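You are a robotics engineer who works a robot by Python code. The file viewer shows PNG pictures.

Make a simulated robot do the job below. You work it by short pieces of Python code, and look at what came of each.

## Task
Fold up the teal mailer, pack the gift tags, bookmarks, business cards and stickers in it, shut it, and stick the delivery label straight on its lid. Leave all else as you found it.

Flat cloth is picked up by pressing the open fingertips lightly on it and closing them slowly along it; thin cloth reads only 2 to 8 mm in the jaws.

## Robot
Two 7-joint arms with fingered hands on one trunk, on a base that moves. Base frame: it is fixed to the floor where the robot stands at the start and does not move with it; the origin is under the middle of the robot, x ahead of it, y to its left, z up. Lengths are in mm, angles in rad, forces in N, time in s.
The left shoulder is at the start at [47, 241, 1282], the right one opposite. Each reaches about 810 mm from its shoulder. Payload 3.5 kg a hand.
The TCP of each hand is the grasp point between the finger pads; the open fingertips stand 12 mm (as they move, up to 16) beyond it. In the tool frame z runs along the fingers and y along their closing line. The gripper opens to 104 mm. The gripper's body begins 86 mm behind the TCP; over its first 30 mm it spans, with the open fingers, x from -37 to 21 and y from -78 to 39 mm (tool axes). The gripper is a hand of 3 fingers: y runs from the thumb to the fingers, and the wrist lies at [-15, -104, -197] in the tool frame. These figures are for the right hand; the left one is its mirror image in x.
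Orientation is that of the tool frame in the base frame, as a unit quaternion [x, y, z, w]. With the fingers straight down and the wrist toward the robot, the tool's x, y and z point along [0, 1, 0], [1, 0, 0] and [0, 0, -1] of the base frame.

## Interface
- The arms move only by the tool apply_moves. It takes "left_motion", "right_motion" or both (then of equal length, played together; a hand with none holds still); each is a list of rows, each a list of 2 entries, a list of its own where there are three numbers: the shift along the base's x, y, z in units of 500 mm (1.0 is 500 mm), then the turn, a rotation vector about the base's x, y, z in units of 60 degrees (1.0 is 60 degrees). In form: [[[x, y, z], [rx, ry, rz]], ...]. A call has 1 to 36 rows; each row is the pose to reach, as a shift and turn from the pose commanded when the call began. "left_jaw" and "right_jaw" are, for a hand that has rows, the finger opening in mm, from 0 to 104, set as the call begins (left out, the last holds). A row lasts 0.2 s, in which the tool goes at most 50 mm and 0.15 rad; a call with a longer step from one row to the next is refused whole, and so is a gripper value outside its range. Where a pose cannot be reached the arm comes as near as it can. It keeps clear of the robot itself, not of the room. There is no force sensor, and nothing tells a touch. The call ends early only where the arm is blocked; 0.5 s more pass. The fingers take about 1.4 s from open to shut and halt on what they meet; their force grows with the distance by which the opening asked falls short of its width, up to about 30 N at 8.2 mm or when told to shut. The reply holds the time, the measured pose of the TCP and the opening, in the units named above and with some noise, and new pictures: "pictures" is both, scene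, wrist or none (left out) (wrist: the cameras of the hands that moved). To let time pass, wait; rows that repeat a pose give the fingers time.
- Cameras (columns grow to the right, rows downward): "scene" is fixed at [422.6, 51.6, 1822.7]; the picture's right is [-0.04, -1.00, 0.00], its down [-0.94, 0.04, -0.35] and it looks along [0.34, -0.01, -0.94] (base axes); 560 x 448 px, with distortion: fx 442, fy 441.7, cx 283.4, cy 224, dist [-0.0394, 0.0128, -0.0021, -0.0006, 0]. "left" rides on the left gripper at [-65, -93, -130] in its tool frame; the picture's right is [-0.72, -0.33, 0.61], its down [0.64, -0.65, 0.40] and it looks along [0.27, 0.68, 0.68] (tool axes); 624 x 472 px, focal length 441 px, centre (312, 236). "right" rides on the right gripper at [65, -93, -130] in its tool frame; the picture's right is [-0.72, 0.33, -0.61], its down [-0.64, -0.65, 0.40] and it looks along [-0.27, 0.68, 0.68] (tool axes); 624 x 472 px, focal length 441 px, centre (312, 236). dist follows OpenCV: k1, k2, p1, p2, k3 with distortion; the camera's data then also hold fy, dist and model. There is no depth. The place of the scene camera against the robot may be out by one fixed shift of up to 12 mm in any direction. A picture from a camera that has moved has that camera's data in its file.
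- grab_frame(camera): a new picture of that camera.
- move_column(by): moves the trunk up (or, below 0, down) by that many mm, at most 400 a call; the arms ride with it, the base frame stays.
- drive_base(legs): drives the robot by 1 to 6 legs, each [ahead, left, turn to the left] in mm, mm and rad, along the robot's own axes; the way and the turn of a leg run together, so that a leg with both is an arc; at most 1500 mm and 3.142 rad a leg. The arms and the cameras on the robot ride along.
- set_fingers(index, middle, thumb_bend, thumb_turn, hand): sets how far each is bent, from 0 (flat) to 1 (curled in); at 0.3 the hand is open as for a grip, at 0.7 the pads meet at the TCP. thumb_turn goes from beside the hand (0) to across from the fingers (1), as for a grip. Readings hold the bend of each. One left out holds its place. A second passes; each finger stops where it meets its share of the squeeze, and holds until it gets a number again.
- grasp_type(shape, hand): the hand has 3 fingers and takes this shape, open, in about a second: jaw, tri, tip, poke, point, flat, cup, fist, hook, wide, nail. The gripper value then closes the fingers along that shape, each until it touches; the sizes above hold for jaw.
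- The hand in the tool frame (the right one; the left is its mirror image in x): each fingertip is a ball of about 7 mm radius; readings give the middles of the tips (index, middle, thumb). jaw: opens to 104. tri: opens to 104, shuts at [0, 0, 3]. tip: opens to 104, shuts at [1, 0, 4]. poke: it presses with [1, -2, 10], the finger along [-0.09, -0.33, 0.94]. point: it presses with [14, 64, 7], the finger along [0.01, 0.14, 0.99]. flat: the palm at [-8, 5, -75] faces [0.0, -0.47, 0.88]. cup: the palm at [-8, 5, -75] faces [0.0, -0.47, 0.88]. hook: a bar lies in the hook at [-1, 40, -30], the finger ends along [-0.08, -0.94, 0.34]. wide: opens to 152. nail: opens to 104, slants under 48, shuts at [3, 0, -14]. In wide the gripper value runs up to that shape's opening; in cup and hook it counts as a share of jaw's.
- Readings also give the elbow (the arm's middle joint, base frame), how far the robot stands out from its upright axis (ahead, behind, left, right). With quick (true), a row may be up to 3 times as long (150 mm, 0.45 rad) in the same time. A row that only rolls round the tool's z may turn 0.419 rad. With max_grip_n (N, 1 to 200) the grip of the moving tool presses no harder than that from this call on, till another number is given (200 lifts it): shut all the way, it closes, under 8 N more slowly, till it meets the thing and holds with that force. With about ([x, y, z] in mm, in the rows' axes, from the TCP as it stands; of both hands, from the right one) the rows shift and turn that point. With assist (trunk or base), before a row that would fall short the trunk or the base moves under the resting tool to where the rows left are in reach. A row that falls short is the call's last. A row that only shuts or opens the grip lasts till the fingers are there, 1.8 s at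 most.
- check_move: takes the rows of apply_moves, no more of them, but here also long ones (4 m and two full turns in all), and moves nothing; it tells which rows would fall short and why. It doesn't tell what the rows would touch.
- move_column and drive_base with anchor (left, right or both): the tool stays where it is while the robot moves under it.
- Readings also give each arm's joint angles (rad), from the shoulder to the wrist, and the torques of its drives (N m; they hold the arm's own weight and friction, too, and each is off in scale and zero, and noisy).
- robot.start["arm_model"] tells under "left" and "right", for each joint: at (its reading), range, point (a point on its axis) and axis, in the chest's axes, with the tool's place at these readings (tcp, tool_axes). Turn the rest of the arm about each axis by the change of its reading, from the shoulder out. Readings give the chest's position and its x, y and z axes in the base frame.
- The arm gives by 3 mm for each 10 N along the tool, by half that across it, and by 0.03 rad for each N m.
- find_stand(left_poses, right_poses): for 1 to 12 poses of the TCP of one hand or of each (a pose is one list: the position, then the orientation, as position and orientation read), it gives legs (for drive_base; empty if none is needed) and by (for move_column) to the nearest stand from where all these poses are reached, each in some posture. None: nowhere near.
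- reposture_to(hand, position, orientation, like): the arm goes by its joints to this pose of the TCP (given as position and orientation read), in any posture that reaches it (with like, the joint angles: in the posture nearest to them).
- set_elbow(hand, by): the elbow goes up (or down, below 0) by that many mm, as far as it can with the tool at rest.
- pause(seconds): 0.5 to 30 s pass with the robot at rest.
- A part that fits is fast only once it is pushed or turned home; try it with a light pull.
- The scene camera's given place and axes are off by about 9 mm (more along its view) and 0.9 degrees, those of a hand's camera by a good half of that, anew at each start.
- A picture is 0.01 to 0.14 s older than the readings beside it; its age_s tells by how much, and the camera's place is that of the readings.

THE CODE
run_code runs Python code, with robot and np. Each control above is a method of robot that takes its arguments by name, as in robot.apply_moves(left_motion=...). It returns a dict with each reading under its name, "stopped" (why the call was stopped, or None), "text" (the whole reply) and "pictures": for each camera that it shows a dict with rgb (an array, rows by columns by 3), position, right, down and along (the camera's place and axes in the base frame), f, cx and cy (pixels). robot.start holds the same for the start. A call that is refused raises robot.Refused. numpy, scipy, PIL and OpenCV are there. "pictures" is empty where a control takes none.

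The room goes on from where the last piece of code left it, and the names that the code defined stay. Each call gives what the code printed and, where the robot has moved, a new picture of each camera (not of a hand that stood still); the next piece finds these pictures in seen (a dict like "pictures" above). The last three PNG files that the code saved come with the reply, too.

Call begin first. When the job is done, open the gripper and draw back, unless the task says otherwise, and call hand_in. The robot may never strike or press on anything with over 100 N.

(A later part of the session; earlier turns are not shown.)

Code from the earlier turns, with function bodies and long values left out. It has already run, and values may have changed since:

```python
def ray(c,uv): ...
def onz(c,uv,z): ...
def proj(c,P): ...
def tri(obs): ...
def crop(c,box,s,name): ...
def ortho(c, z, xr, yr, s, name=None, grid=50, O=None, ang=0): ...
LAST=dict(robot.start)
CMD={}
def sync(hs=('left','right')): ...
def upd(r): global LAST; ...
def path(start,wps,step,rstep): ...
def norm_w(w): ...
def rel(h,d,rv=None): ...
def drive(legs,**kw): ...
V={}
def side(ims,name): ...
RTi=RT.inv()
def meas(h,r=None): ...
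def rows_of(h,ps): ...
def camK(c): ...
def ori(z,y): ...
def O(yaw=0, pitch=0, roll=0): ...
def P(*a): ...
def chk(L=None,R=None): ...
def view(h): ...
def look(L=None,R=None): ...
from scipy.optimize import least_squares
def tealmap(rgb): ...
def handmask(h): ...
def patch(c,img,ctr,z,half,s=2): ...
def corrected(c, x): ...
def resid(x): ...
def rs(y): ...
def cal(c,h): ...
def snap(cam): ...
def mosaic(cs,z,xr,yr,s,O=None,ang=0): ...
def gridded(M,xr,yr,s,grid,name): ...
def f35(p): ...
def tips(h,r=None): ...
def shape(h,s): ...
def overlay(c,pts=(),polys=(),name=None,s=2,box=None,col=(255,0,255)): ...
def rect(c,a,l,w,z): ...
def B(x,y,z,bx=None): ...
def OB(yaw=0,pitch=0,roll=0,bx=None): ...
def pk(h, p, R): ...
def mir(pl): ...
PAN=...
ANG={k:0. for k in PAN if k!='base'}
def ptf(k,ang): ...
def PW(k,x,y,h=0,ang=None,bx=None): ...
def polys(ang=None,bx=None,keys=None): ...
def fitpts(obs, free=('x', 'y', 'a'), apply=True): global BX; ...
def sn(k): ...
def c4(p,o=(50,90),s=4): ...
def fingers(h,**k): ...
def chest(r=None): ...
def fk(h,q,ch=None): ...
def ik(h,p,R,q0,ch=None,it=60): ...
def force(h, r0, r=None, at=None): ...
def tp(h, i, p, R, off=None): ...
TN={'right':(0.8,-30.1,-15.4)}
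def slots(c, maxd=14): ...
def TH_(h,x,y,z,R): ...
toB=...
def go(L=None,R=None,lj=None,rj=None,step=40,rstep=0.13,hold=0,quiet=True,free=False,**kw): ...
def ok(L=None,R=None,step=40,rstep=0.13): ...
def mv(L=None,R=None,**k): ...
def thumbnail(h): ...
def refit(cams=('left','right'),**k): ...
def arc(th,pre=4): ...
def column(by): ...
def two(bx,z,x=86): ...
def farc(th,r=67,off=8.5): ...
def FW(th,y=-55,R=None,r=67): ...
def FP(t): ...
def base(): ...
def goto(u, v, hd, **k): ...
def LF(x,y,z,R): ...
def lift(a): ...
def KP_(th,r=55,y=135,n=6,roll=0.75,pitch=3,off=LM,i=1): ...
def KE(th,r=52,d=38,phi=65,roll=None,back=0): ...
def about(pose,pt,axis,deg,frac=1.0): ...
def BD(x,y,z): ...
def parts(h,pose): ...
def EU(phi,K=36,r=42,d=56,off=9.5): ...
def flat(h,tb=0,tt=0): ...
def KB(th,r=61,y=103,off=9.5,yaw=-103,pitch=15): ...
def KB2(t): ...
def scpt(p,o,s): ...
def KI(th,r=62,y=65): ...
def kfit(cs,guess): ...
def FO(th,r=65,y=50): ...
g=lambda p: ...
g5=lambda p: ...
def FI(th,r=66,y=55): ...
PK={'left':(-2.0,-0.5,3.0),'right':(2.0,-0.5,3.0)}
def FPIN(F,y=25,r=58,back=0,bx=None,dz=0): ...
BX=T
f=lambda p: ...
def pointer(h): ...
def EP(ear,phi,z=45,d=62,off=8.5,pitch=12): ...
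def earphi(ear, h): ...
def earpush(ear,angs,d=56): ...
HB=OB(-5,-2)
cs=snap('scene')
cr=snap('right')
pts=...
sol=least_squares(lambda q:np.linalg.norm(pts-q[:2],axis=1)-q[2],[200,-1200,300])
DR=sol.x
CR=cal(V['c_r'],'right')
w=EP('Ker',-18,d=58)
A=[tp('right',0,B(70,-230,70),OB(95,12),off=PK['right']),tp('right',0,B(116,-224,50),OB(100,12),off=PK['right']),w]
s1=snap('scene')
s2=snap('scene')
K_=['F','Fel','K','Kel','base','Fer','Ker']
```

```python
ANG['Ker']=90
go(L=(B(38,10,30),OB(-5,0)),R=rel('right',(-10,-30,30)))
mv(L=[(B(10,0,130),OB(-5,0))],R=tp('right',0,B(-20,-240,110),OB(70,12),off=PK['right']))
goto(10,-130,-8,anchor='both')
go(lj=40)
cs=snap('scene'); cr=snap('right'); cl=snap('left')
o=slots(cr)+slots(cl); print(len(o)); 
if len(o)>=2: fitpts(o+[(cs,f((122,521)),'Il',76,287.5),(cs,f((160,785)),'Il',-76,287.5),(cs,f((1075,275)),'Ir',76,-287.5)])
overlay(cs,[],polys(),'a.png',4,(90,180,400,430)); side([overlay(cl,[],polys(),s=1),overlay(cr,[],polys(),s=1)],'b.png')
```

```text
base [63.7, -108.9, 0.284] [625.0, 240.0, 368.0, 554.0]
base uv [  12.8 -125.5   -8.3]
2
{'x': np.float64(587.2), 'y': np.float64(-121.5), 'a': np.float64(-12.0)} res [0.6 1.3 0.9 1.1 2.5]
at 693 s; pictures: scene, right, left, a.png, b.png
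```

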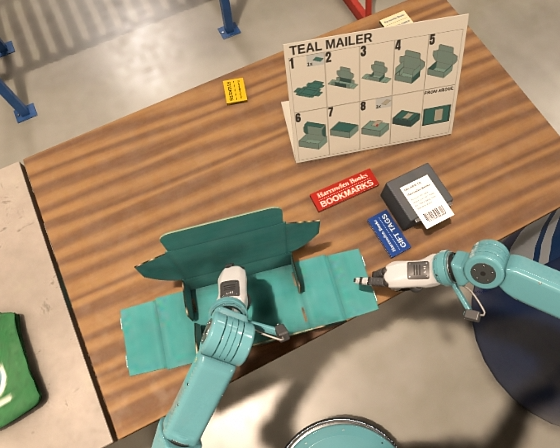

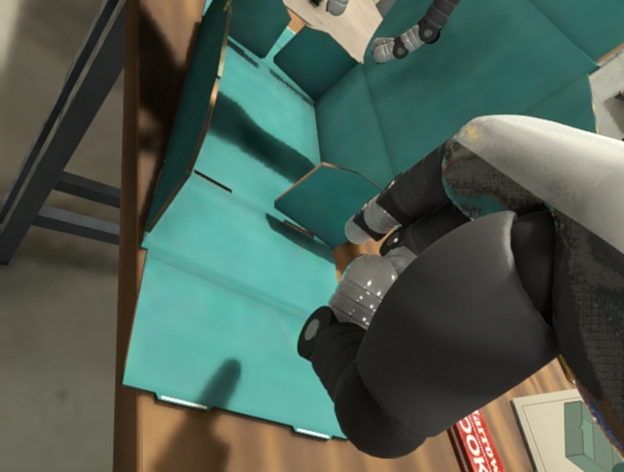

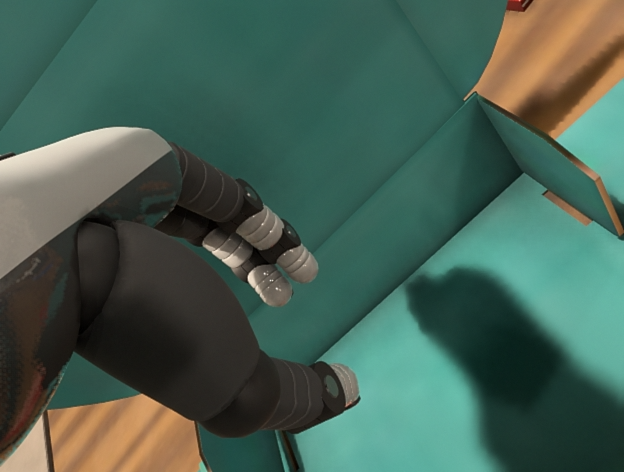

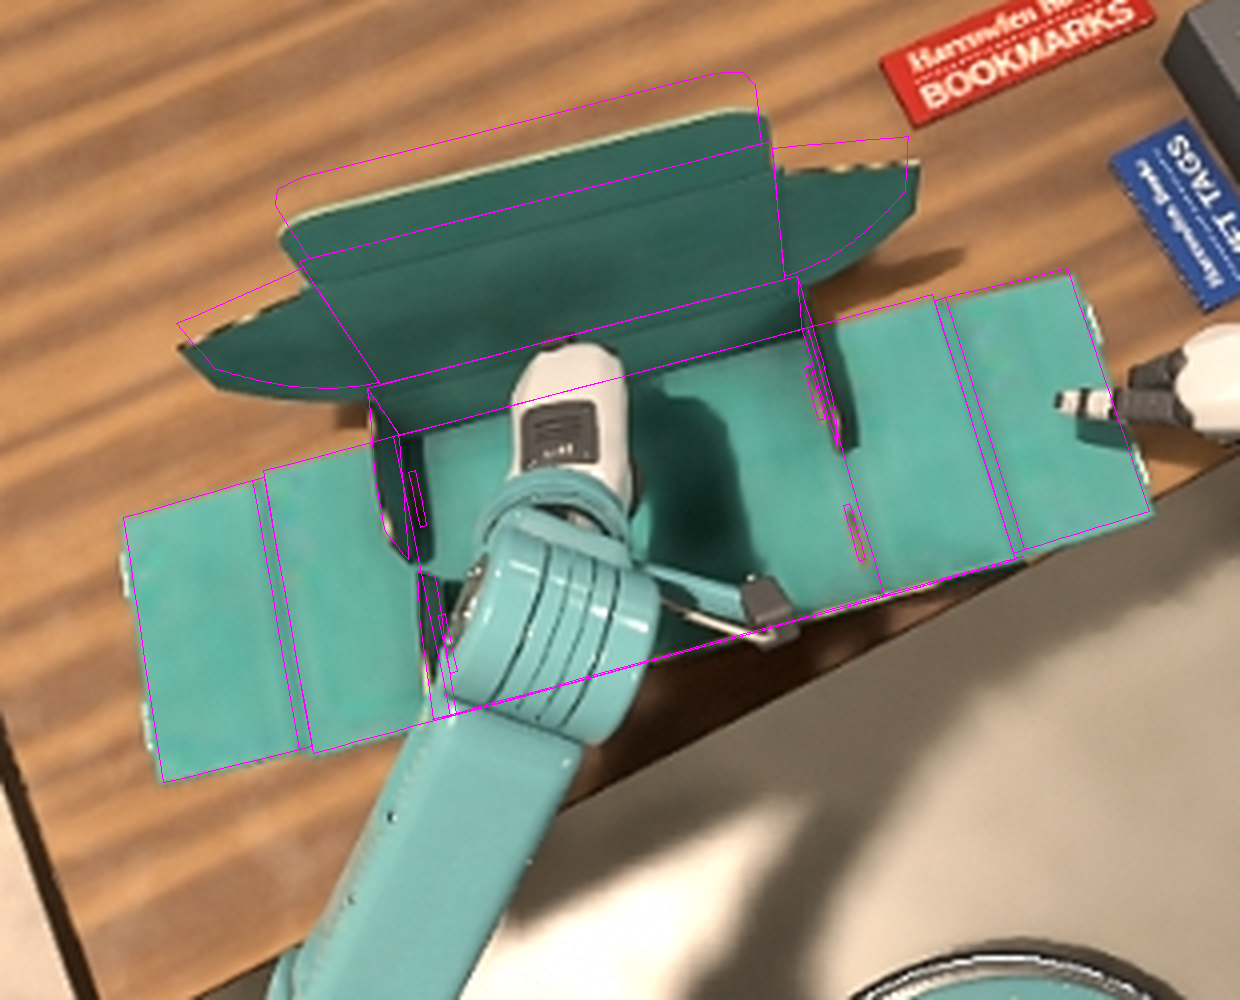

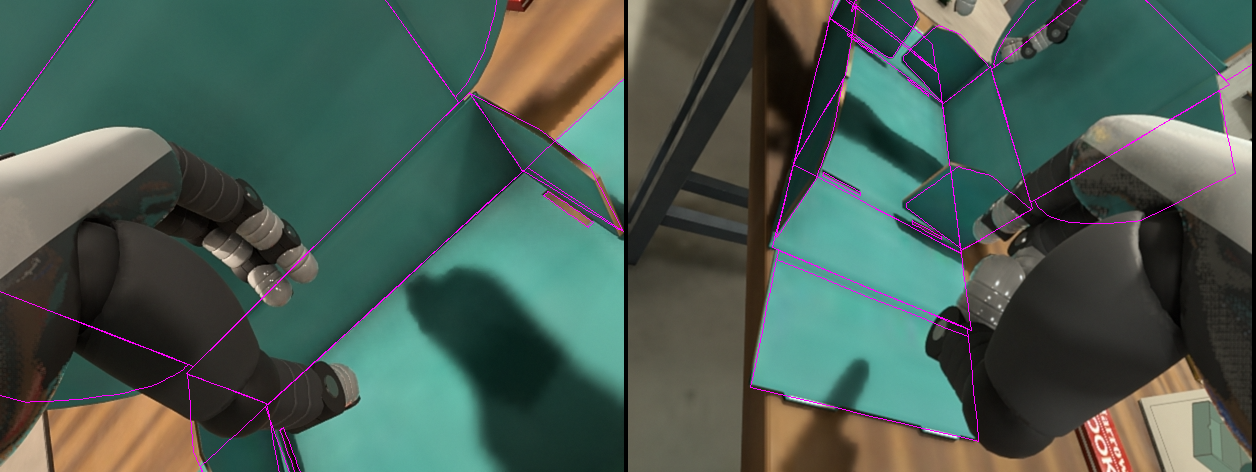

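```python
ANG['K']=85
def FPINL(F,y=-22,r=58,back=0,dz=0,bx=None):
    p=PW('F',-82-r-back,y,0,dict(ANG,F=F),bx); return (p+P(0,0,dz),OB(-5,90-F,0,bx))
mv(L=FPINL(85,back=50))
go(L=FPINL(85),step=12,hold=1); go(lj=0,max_grip_n=200)
go(L=[FPINL(84,dz=-4),FPINL(81,dz=-4)],hold=1); print([toB(t) for t in tips('left')])
ANG['F']=81
cs=snap('scene'); cr=snap('right')
o=slots(cr); print(len(o))
overlay(cs,[],polys(),'a.png',4,(90,180,400,430)); overlay(cr,[],polys(),'b.png',2);
```

```text
[array([-86.29, -28.81,  54.37]), array([-86.04, -10.56,  54.54]), array([-97.11, -22.93,  54.  ])]
1
at 699 s; pictures: scene, left, a.png, b.png
```

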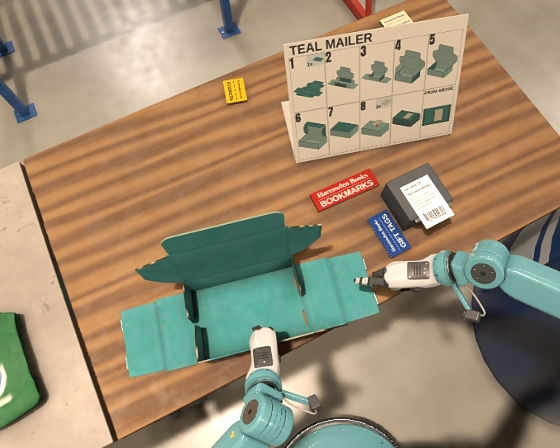

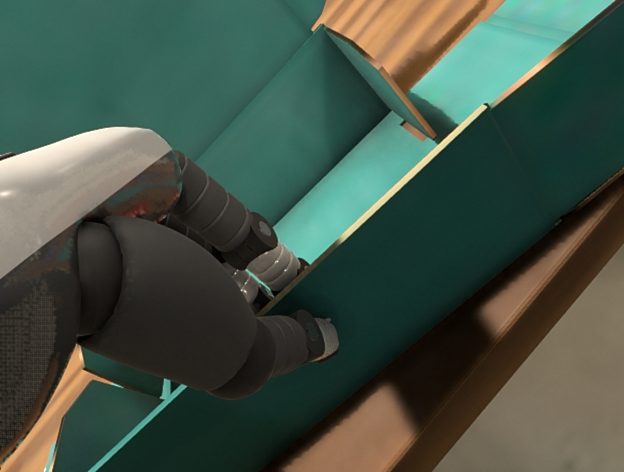

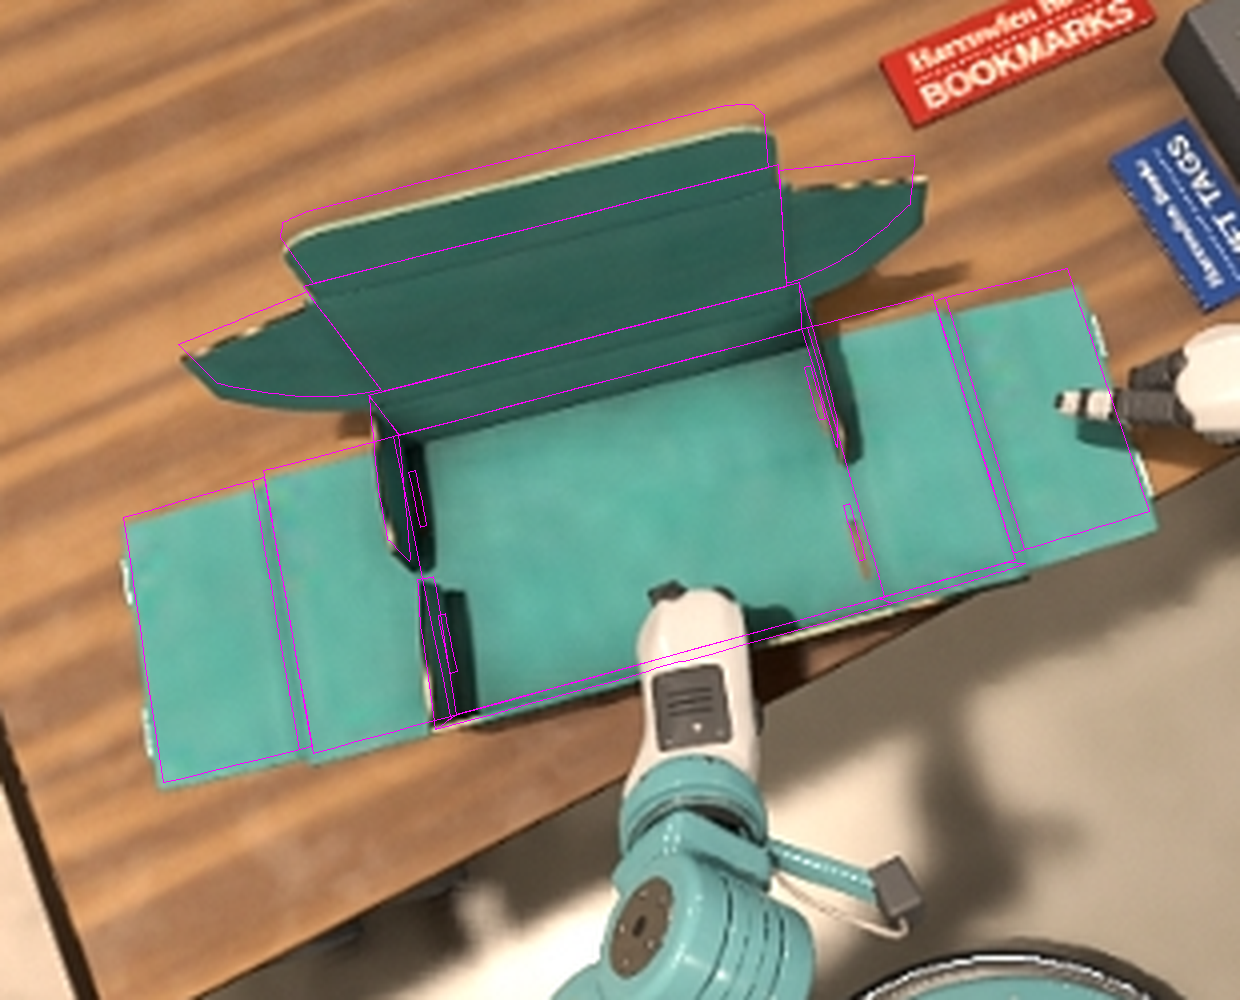

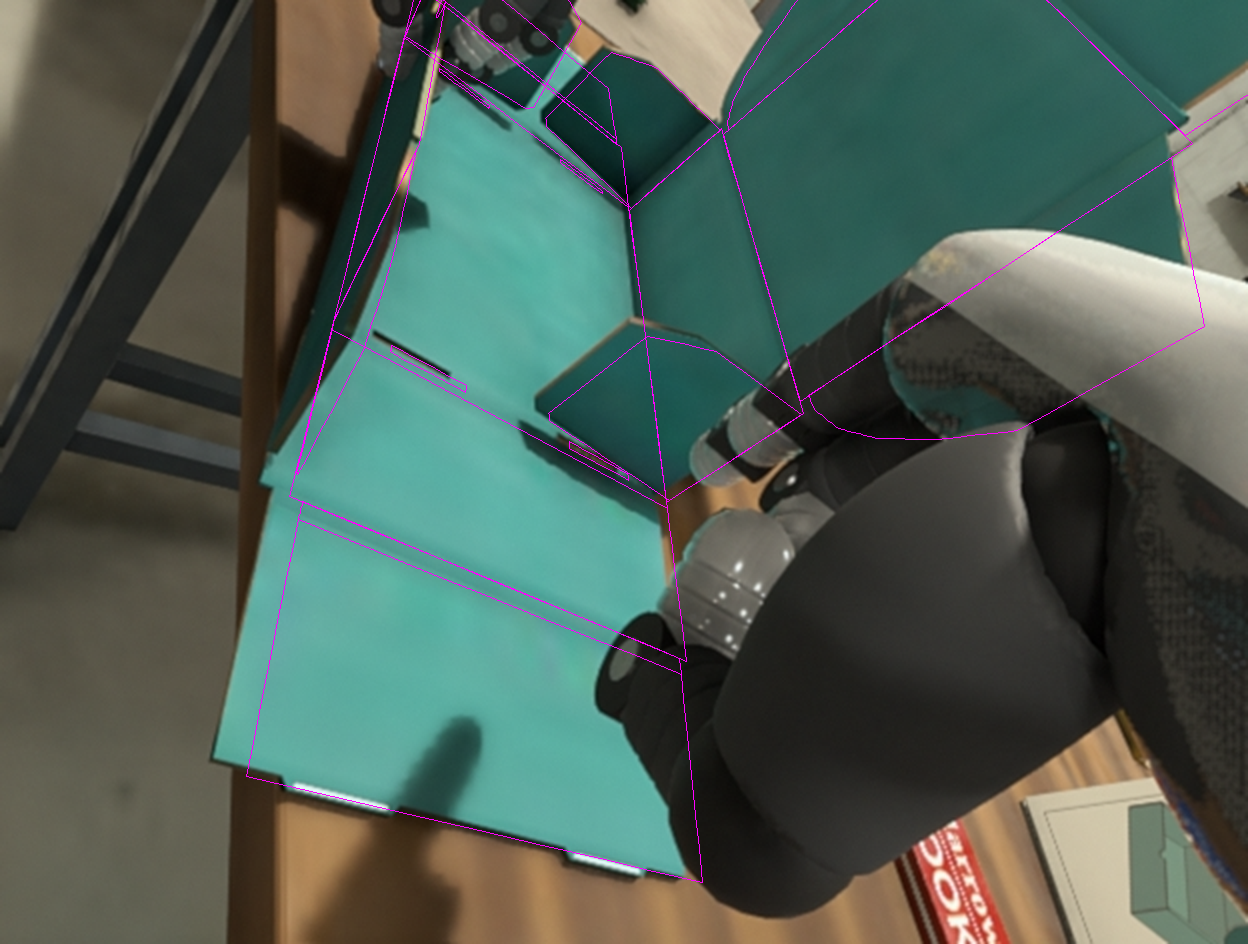

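```python
print(BX, ANG)
print(PAN)
print(PK,TN)
cs=snap('scene'); cl=snap('left'); cr=snap('right')
from PIL import Image
Image.fromarray(cs['rgb']).resize((1120,896),Image.LANCZOS).save('s.png')
Image.fromarray(cl['rgb']).save('l.png');Image.fromarray(cr['rgb']).save('r.png')
```

```text
[ 587.17 -121.54  -11.98] {'F': 81, 'K': 85, 'D': 0, 'T': 0.0, 'Fel': 94, 'Kel': 85, 'Sl': 0.0, 'Pl': 0.0, 'Il': 0.0, 'Wl': 0.0, 'Fer': 0.0, 'Ker': 90, 'Sr': 0.0, 'Pr': 0.0, 'Ir': 0.0, 'Wr': 0.0}
{'base': (None, None, None, [(82, 126), (82, -126), (-82, -126), (-82, 126)]), 'F': ('base', (-82, 0), (0, 1), [(-82, 122.5), (-160, 122.5), (-160, 10), (-152, 7), (-149, 0), (-152, -7), (-160, -10), (-160, -122.5), (-82, -122.5)]), 'K': ('base', (82, 0), (0, -1), [(82, 122.5), (158, 122.5), (158, -122.5), (82, -122.5)]), 'D': ('K', (158, 0), (0, -1), [(158, 115), (317, 115), (317, -115), (158, -115)]), 'T': ('D', (317, 0), (0, -1), [(317, 110), (372, 110), (385, 105), (390, 93), (390, -93), (385, -105), (372, -110), (317, -110)]), 'Fel': ('F', (0, 122.5), (1, 0), [(-84, 122.5), (-84, 196), (-87, 199.5), (-141, 199.5), (-154, 175), (-158, 122.5)]), 'Kel': ('K', (0, 122.5), (1, 0), [(84, 122.5), (84, 196), (87, 199.5), (141, 199.5), (154, 175), (157, 122.5)]), 'Sl': ('base', (0, 126), (1, 0), [(82, 126), (82, 204), (-82, 204), (-82, 126)]), 'Pl': ('Sl', (0, 204), (1, 0), [(78, 204), (78, 211), (-78, 211), (-78, 204)]), 'Il': ('Pl', (0, 211), (1, 0), [(78, 211), (76, 287.5), (-76, 287.5), (-78, 211)]), 'Wl': ('D', (0, 115), (1, 0), [(162, 115), (163, 124), (170, 140), (183, 155), (203, 170), (228, 184), (287, 184), (310, 115)]), 'Fer': ('F', (0, -122.5), (-1, 0), [(-84, -122.5), (-84, -196), (-87, -199.5), (-141, -199.5), (-154, -175), (-158, -122.5)]), 'Ker': ('K', (0, -122.5), (-1, 0), [(84,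 -122.5), (84, -196), (87, -199.5), (141, -199.5), (154, -175), (157, -122.5)]), 'Sr': ('base', (0, -126), (-1, 0), [(82, -126), (82, -204), (-82, -204), (-82, -126)]), 'Pr': ('Sr', (0, -204), (-1, 0), [(78, -204), (78, -211), (-78, -211), (-78, -204)]), 'Ir': ('Pr', (0, -211), (-1, 0), [(78, -211), (76, -287.5), (-76, -287.5), (-78, -211)]), 'Wr': ('D', (0, -115), (-1, 0), [(162, -115), (163, -124), (170, -140), (183, -155), (203, -170), (228, -184), (287, -184), (310, -115)])}
{'left': (-20.3, 56.4, 2.6), 'right': (-5.1, 58.2, 1.5)} {'right': (1.8, -30.2, -14.8)}
at 699 s; pictures: s.png, l.png, r.png
```

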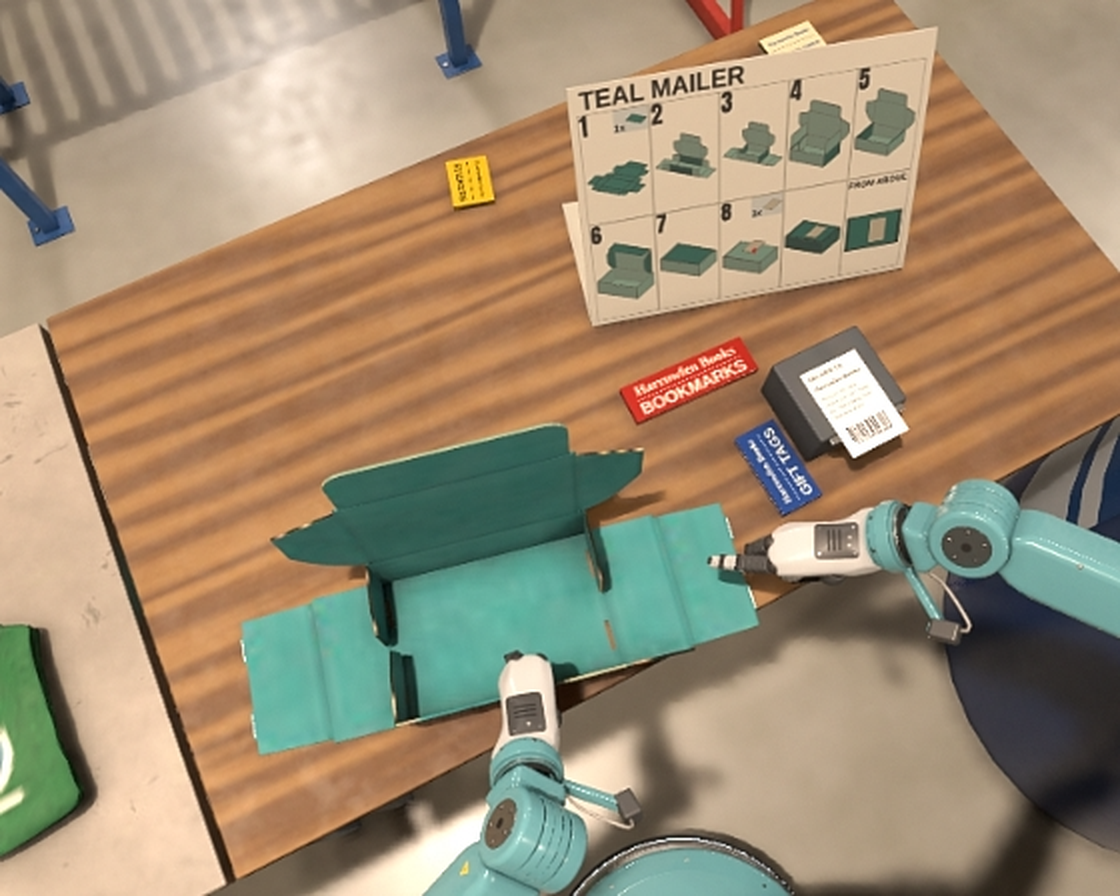

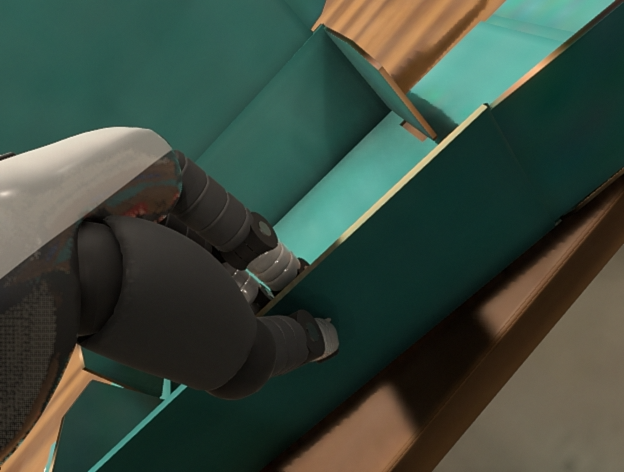

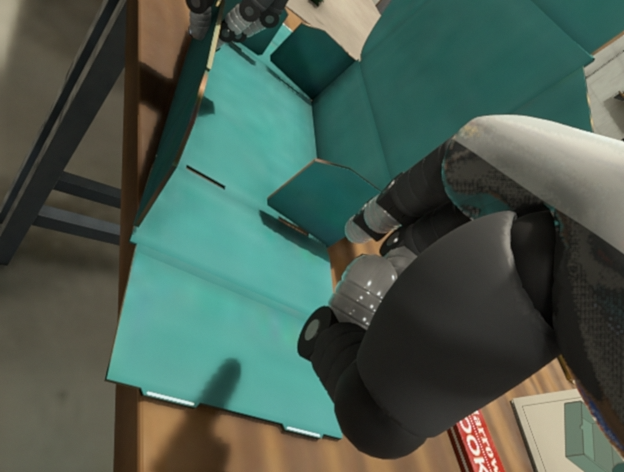

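```python
crop(cs,(90,180,410,400),4,'s.png')
```

```text
at 699 s; pictures: s.png
```

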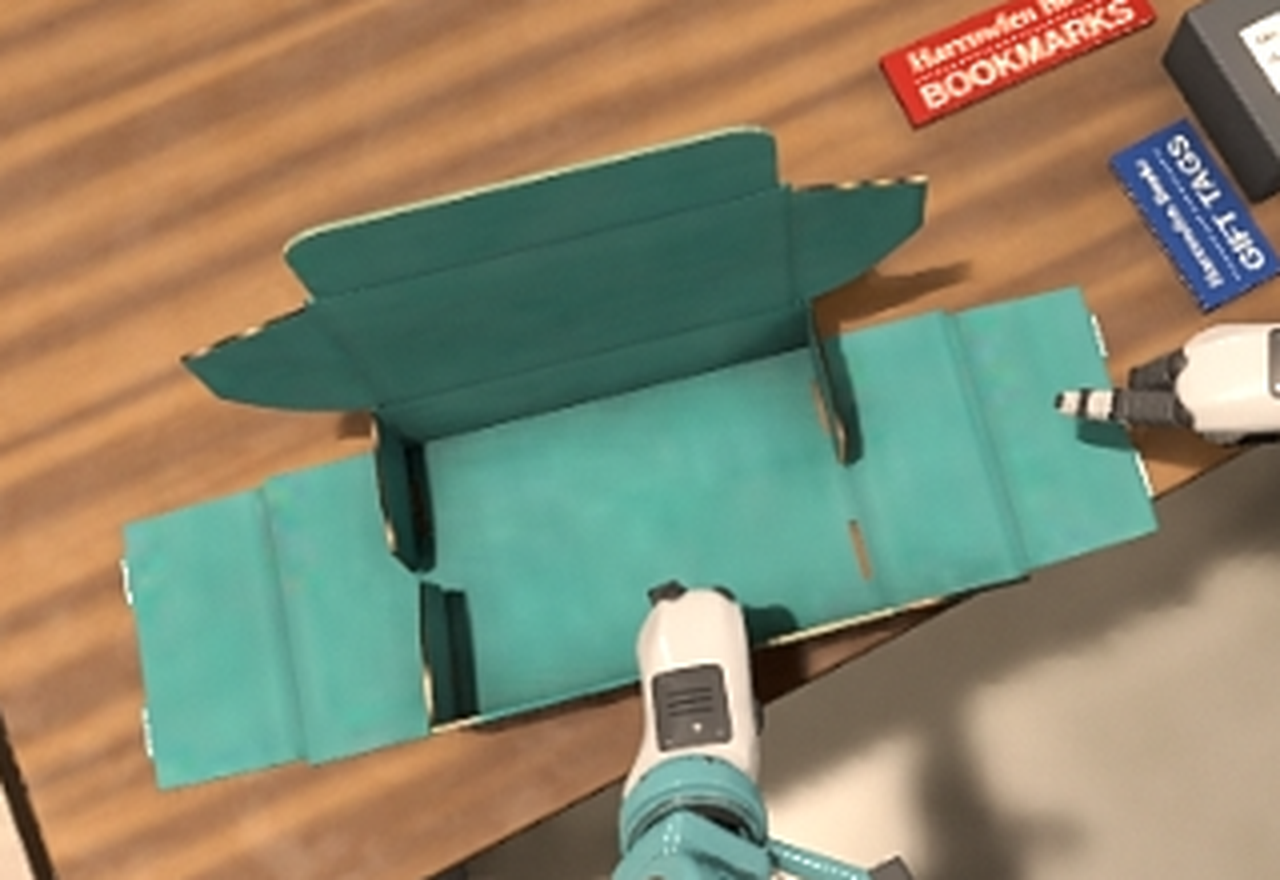

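```python
f=lambda p:scpt(p,(90,180),4)
fitpts([(cs,f((123,524)),'Il',76,287.5),(cs,f((160,790)),'Il',-76,287.5),(cs,f((1078,287)),'Ir',76,-287.5),(cs,f((1157,529)),'Ir',-76,-287.5),(cr,(106,380),'Ir',-76,-287.5)])
print(BX)
overlay(cs,polys=polys(),name='s.png',s=4,box=(90,180,410,400))
overlay(cr,polys=polys(),name='r.png',s=2)
overlay(cl,polys=polys(),name='l.png',s=2)
print([toB(t).round(1) for t in tips('left')], LAST['left_grip_width'])
print([toB(t).round(1) for t in tips('right')], LAST['right_fingertips'])
```

```text
{'x': np.float64(581.5), 'y': np.float64(-119.4), 'a': np.float64(-12.5)} res [0.4 0.5 2.  1.4 0.6]
[ 581.51 -119.44  -12.52]
[array([-80. , -30.4,  54.4]), array([-80. , -12.2,  54.5]), array([-90.9, -24.7,  54. ])] 0.2
[array([ -12.9, -236.8,  110.5]), array([ -33.4, -306.6,  144. ]), array([ -47.5, -298.7,  137.7])] [[-4.9, 59.8, 1.2], [-8.8, -4.2, -46.7], [7.1, -2.9, -40.0]]
at 699 s; pictures: s.png, r.png, l.png
```

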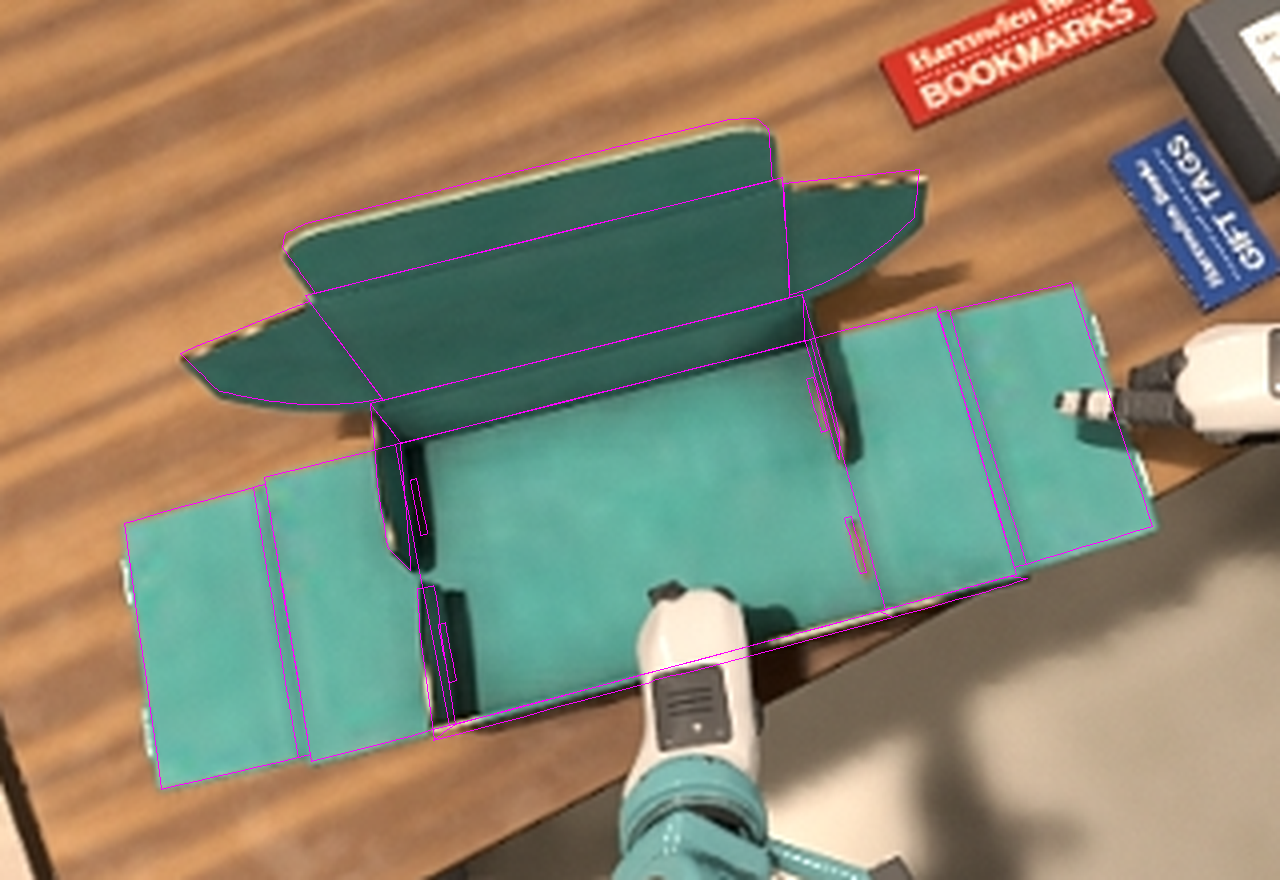

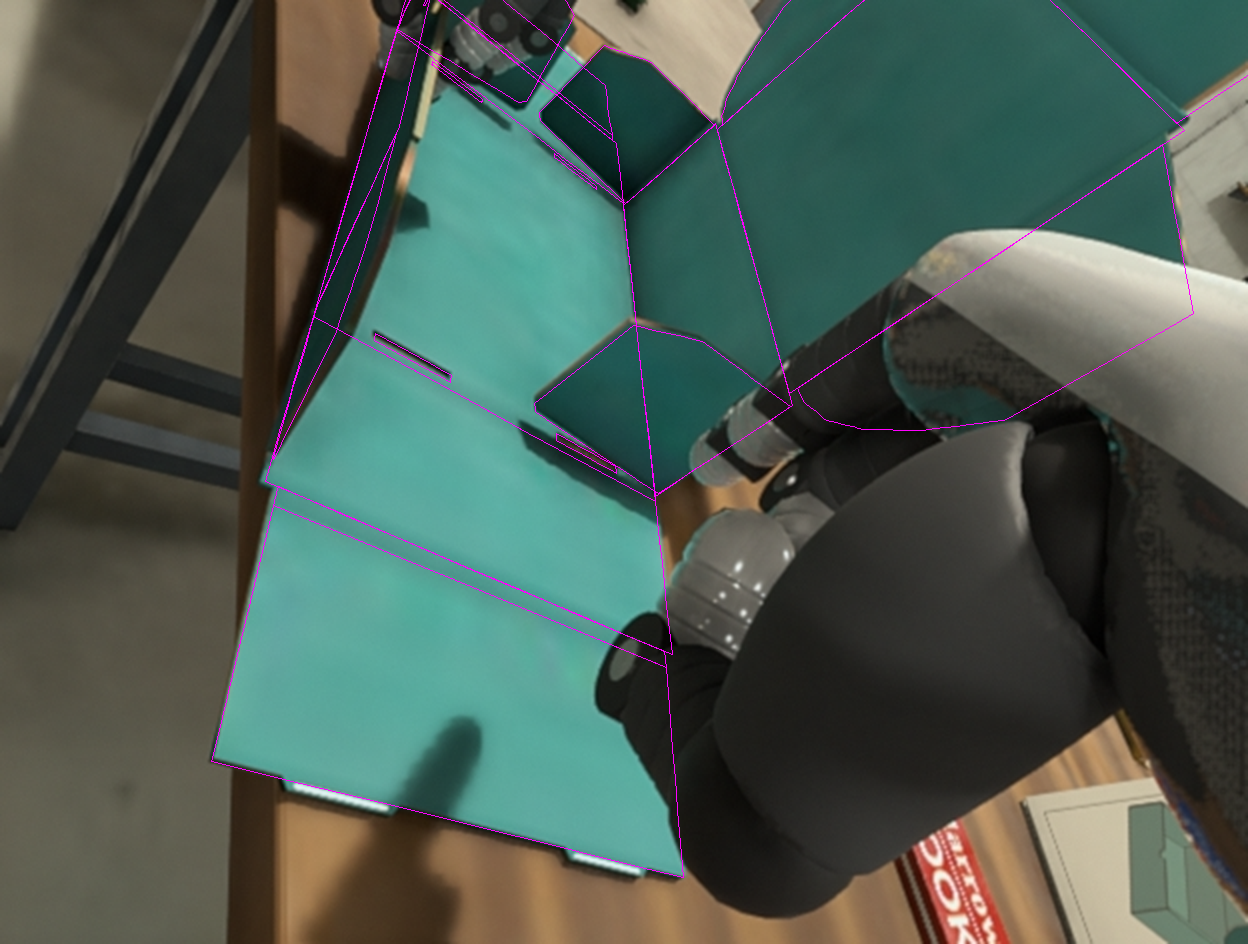

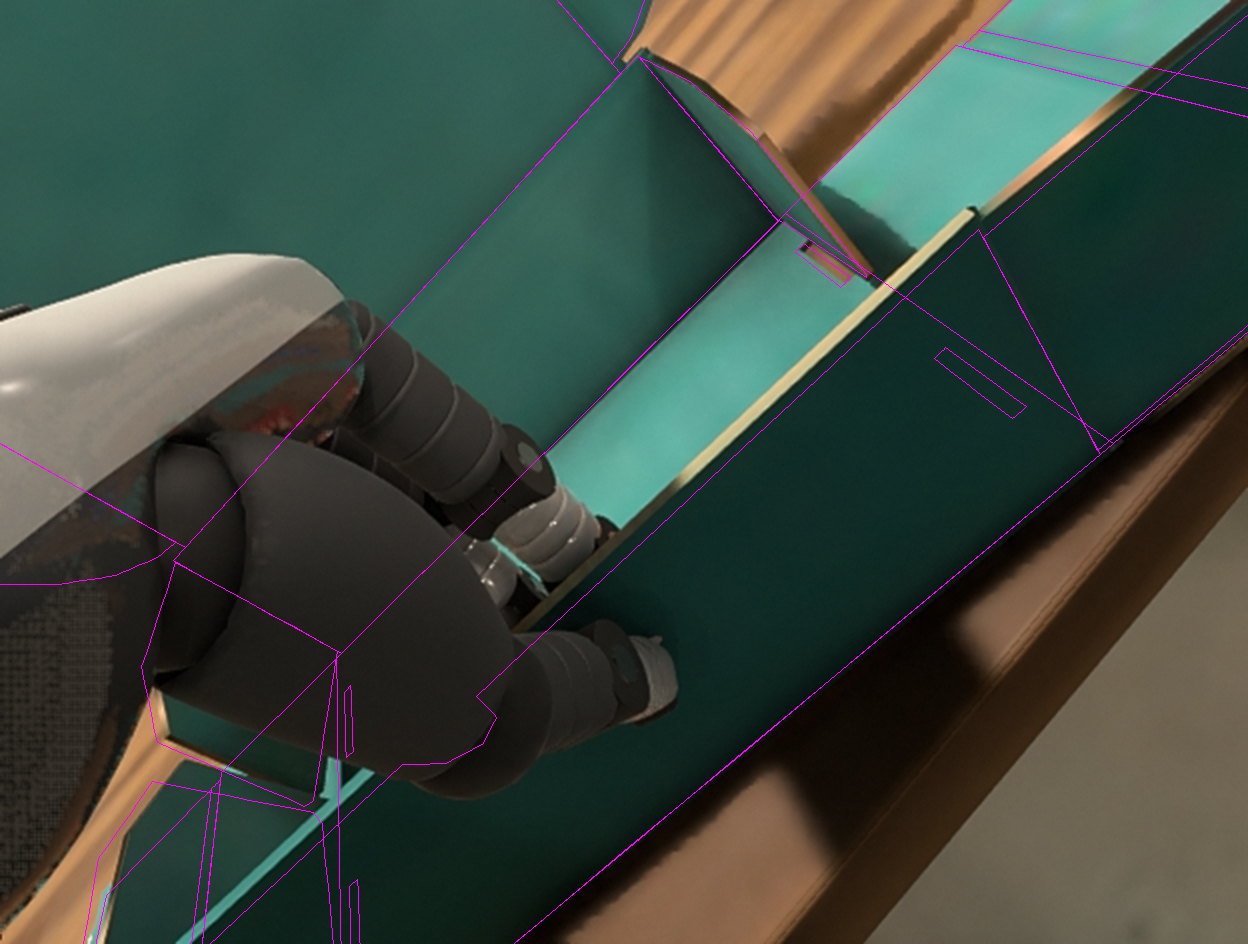

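```python
print(CMD['left'][0], FPINL(81,dz=-4)[0])
go(L=FPINL(81,dz=-5),step=3,hold=1)
PK['right']=tuple(LAST['right_fingertips'][0])
ANG['F']=82
w=[tp('right',0,B(-70,-250,75),OB(55,12)),tp('right',0,B(-120,-225,50),OB(35,12)),EP('Fer',-15)]
for q in w: print(parts('right',q))
mv(R=w,step=25)
cs=snap('scene'); cr=snap('right'); cl=snap('left')
side([overlay(cr,polys=polys(),s=1),overlay(cl,polys=polys(),s=1)],'r.png')
overlay(cs,polys=polys(),name='s.png',s=3,box=(90,180,460,448))
```

```text
[ 493.51 -124.15  854.59] [ 487.84 -121.18  854.59]
OFF left at [ 488.93 -125.23  856.8 ] err [ 1.09 -4.05  3.21] rot err [-0.01 -0.01 -0.  ] w 0.2
{'cam': array([-229., -355.,  172.]), 'wrist': array([-177., -421.,  235.]), 'tcp': array([-108., -295.,   64.])}
{'cam': array([-305., -269.,  147.]), 'wrist': array([-279., -349.,  210.]), 'tcp': array([-171., -255.,   39.])}
{'cam': array([-302., -173.,  139.]), 'wrist': array([-299., -256.,  202.]), 'tcp': array([-169., -195.,   31.])}
at 703 s; pictures: scene, right, left, r.png, s.png
```

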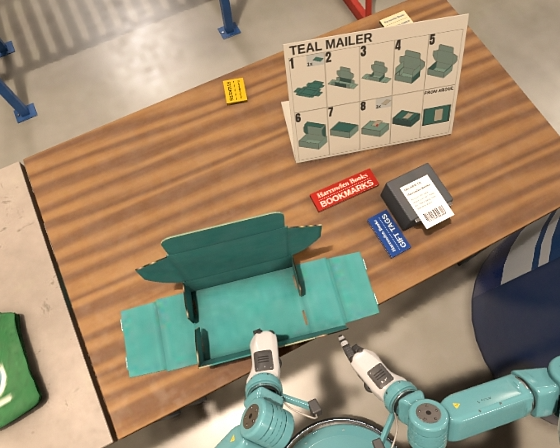

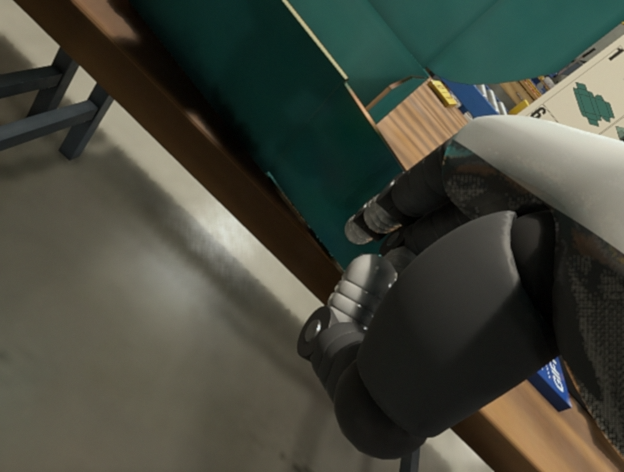

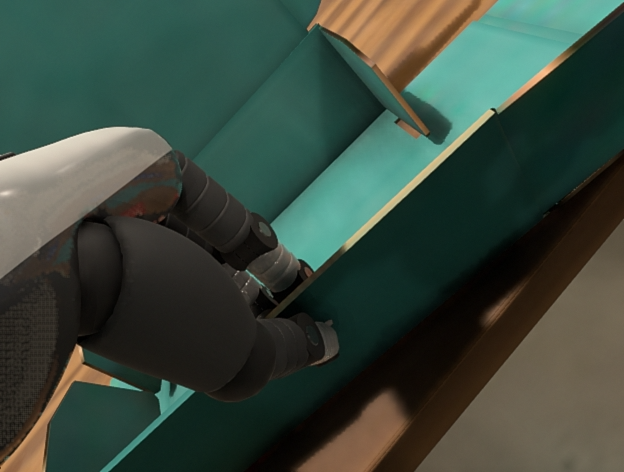

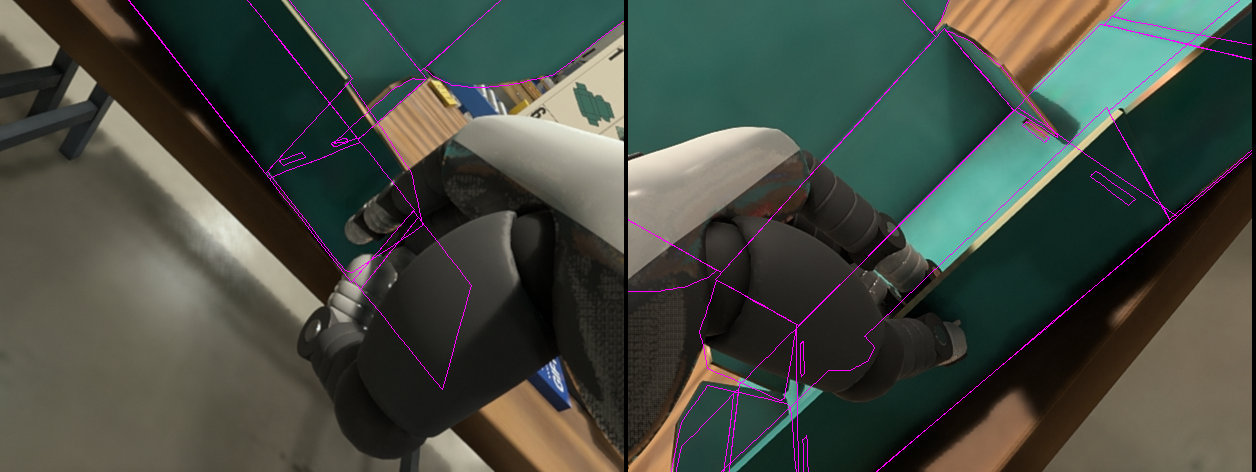

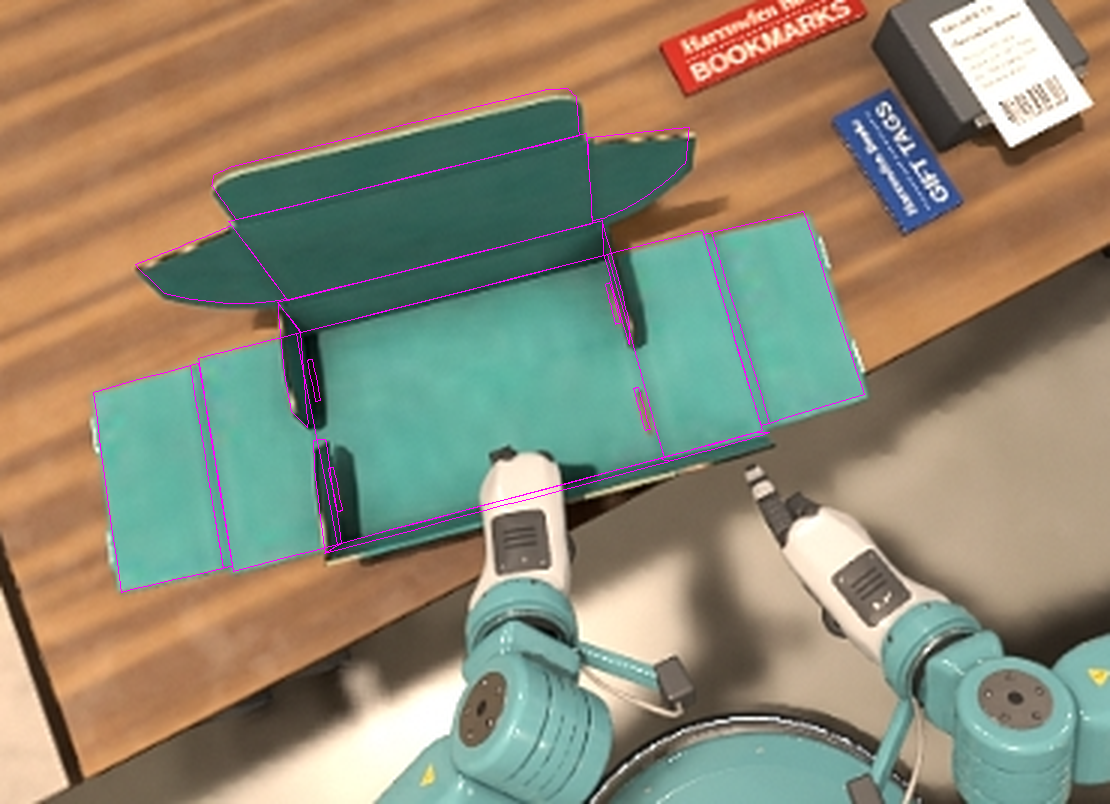

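```python
ANG['F']=80.5
print(ok(R=[EP('Fer',a,d=56) for a in (0,30,60,90,130)]))
earpush('Fer',[0,15,30,45,60,75,90])
cs=snap('scene'); cr=snap('right'); cl=snap('left')
an=dict(ANG,Fer=earphi('Fer','right')[0])
side([overlay(cr,polys=polys(an),s=1),overlay(cl,polys=polys(an),s=1)],'r.png')
overlay(cs,polys=polys(an),name='s.png',s=3,box=(90,180,460,448))
```

```text
True
0 [-2.4 58.9] [-5.1, 59.3, 0.6]
15 [12.1 58.3] [-5.2, 58.3, 2.1]
30 [28.6 55.8] [-3.6, 58.9, 1.2]
45 [42.4 59.2] [-5.3, 57.7, 1.8]
60 [59.6 55.9] [-5.3, 57.7, 1.8]
75 [73.8 54.9] [-5.3, 57.7, 1.8]
90 [89.6 55.3] [-5.3, 57.7, 1.8]
at 711 s; pictures: scene, right, r.png, s.png
```

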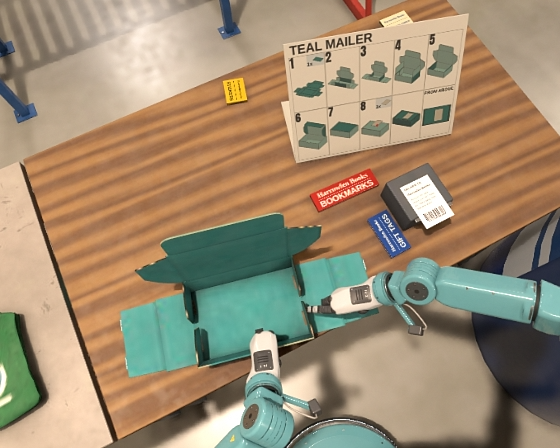

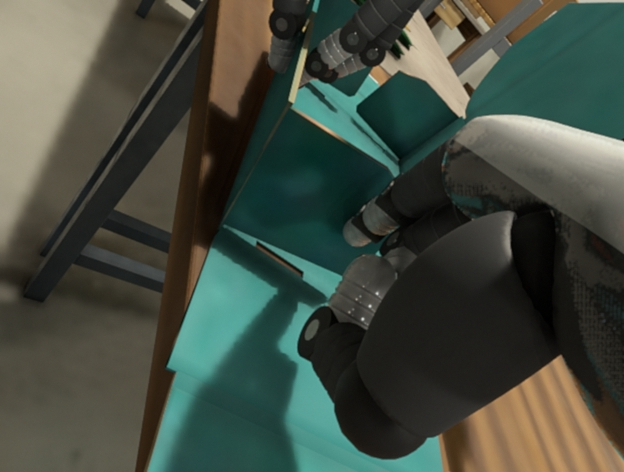

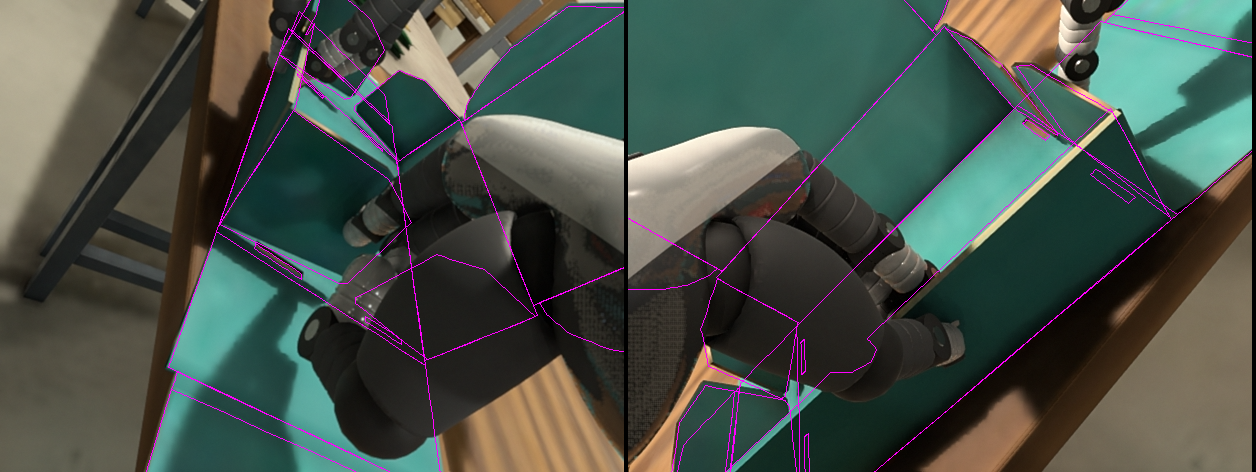

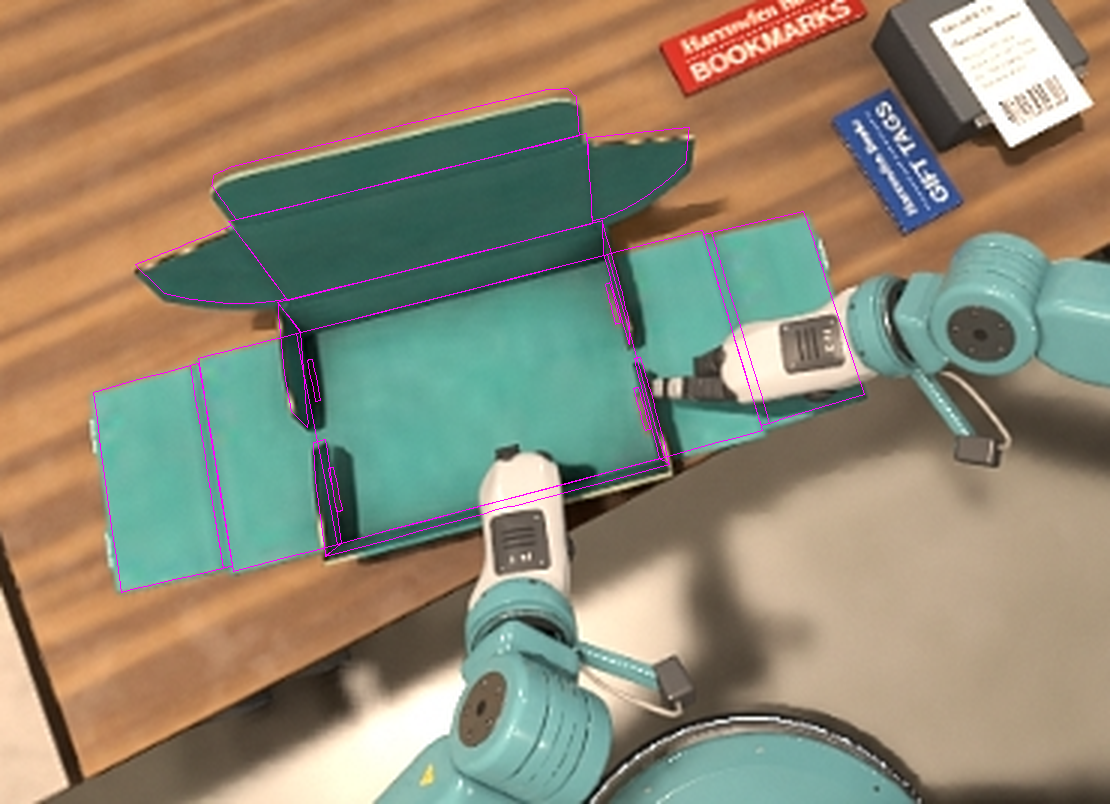

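```python
earpush('Fer',[105,118,127,133])
c1=snap('left')
earpush('Fer',[110,85,65])
cs=snap('scene'); cr=snap('right'); cl=snap('left')
ANG['Fer']=90
side([overlay(c1,polys=polys(dict(ANG,Fer=133),keys=['Fer','F']),s=1),overlay(cl,polys=polys(),s=1)],'r.png')
overlay(cs,polys=polys(),name='s.png',s=3,box=(90,180,460,448))
```

```text
105 [104.4  54.7] [-5.3, 57.7, 1.8]
118 [118.9  54.8] [-5.3, 57.7, 1.8]
127 [127.2  54.2] [-5.3, 57.7, 1.8]
133 [132.2  55.3] [-5.3, 57.7, 1.8]
110 [111.   53.4] [-5.3, 59.0, 1.3]
85 [83.5 54.8] [-5.3, 59.0, 1.3]
65 [63.1 56.7] [-5.3, 59.0, 1.3]
at 718 s; pictures: scene, right, r.png, s.png
```

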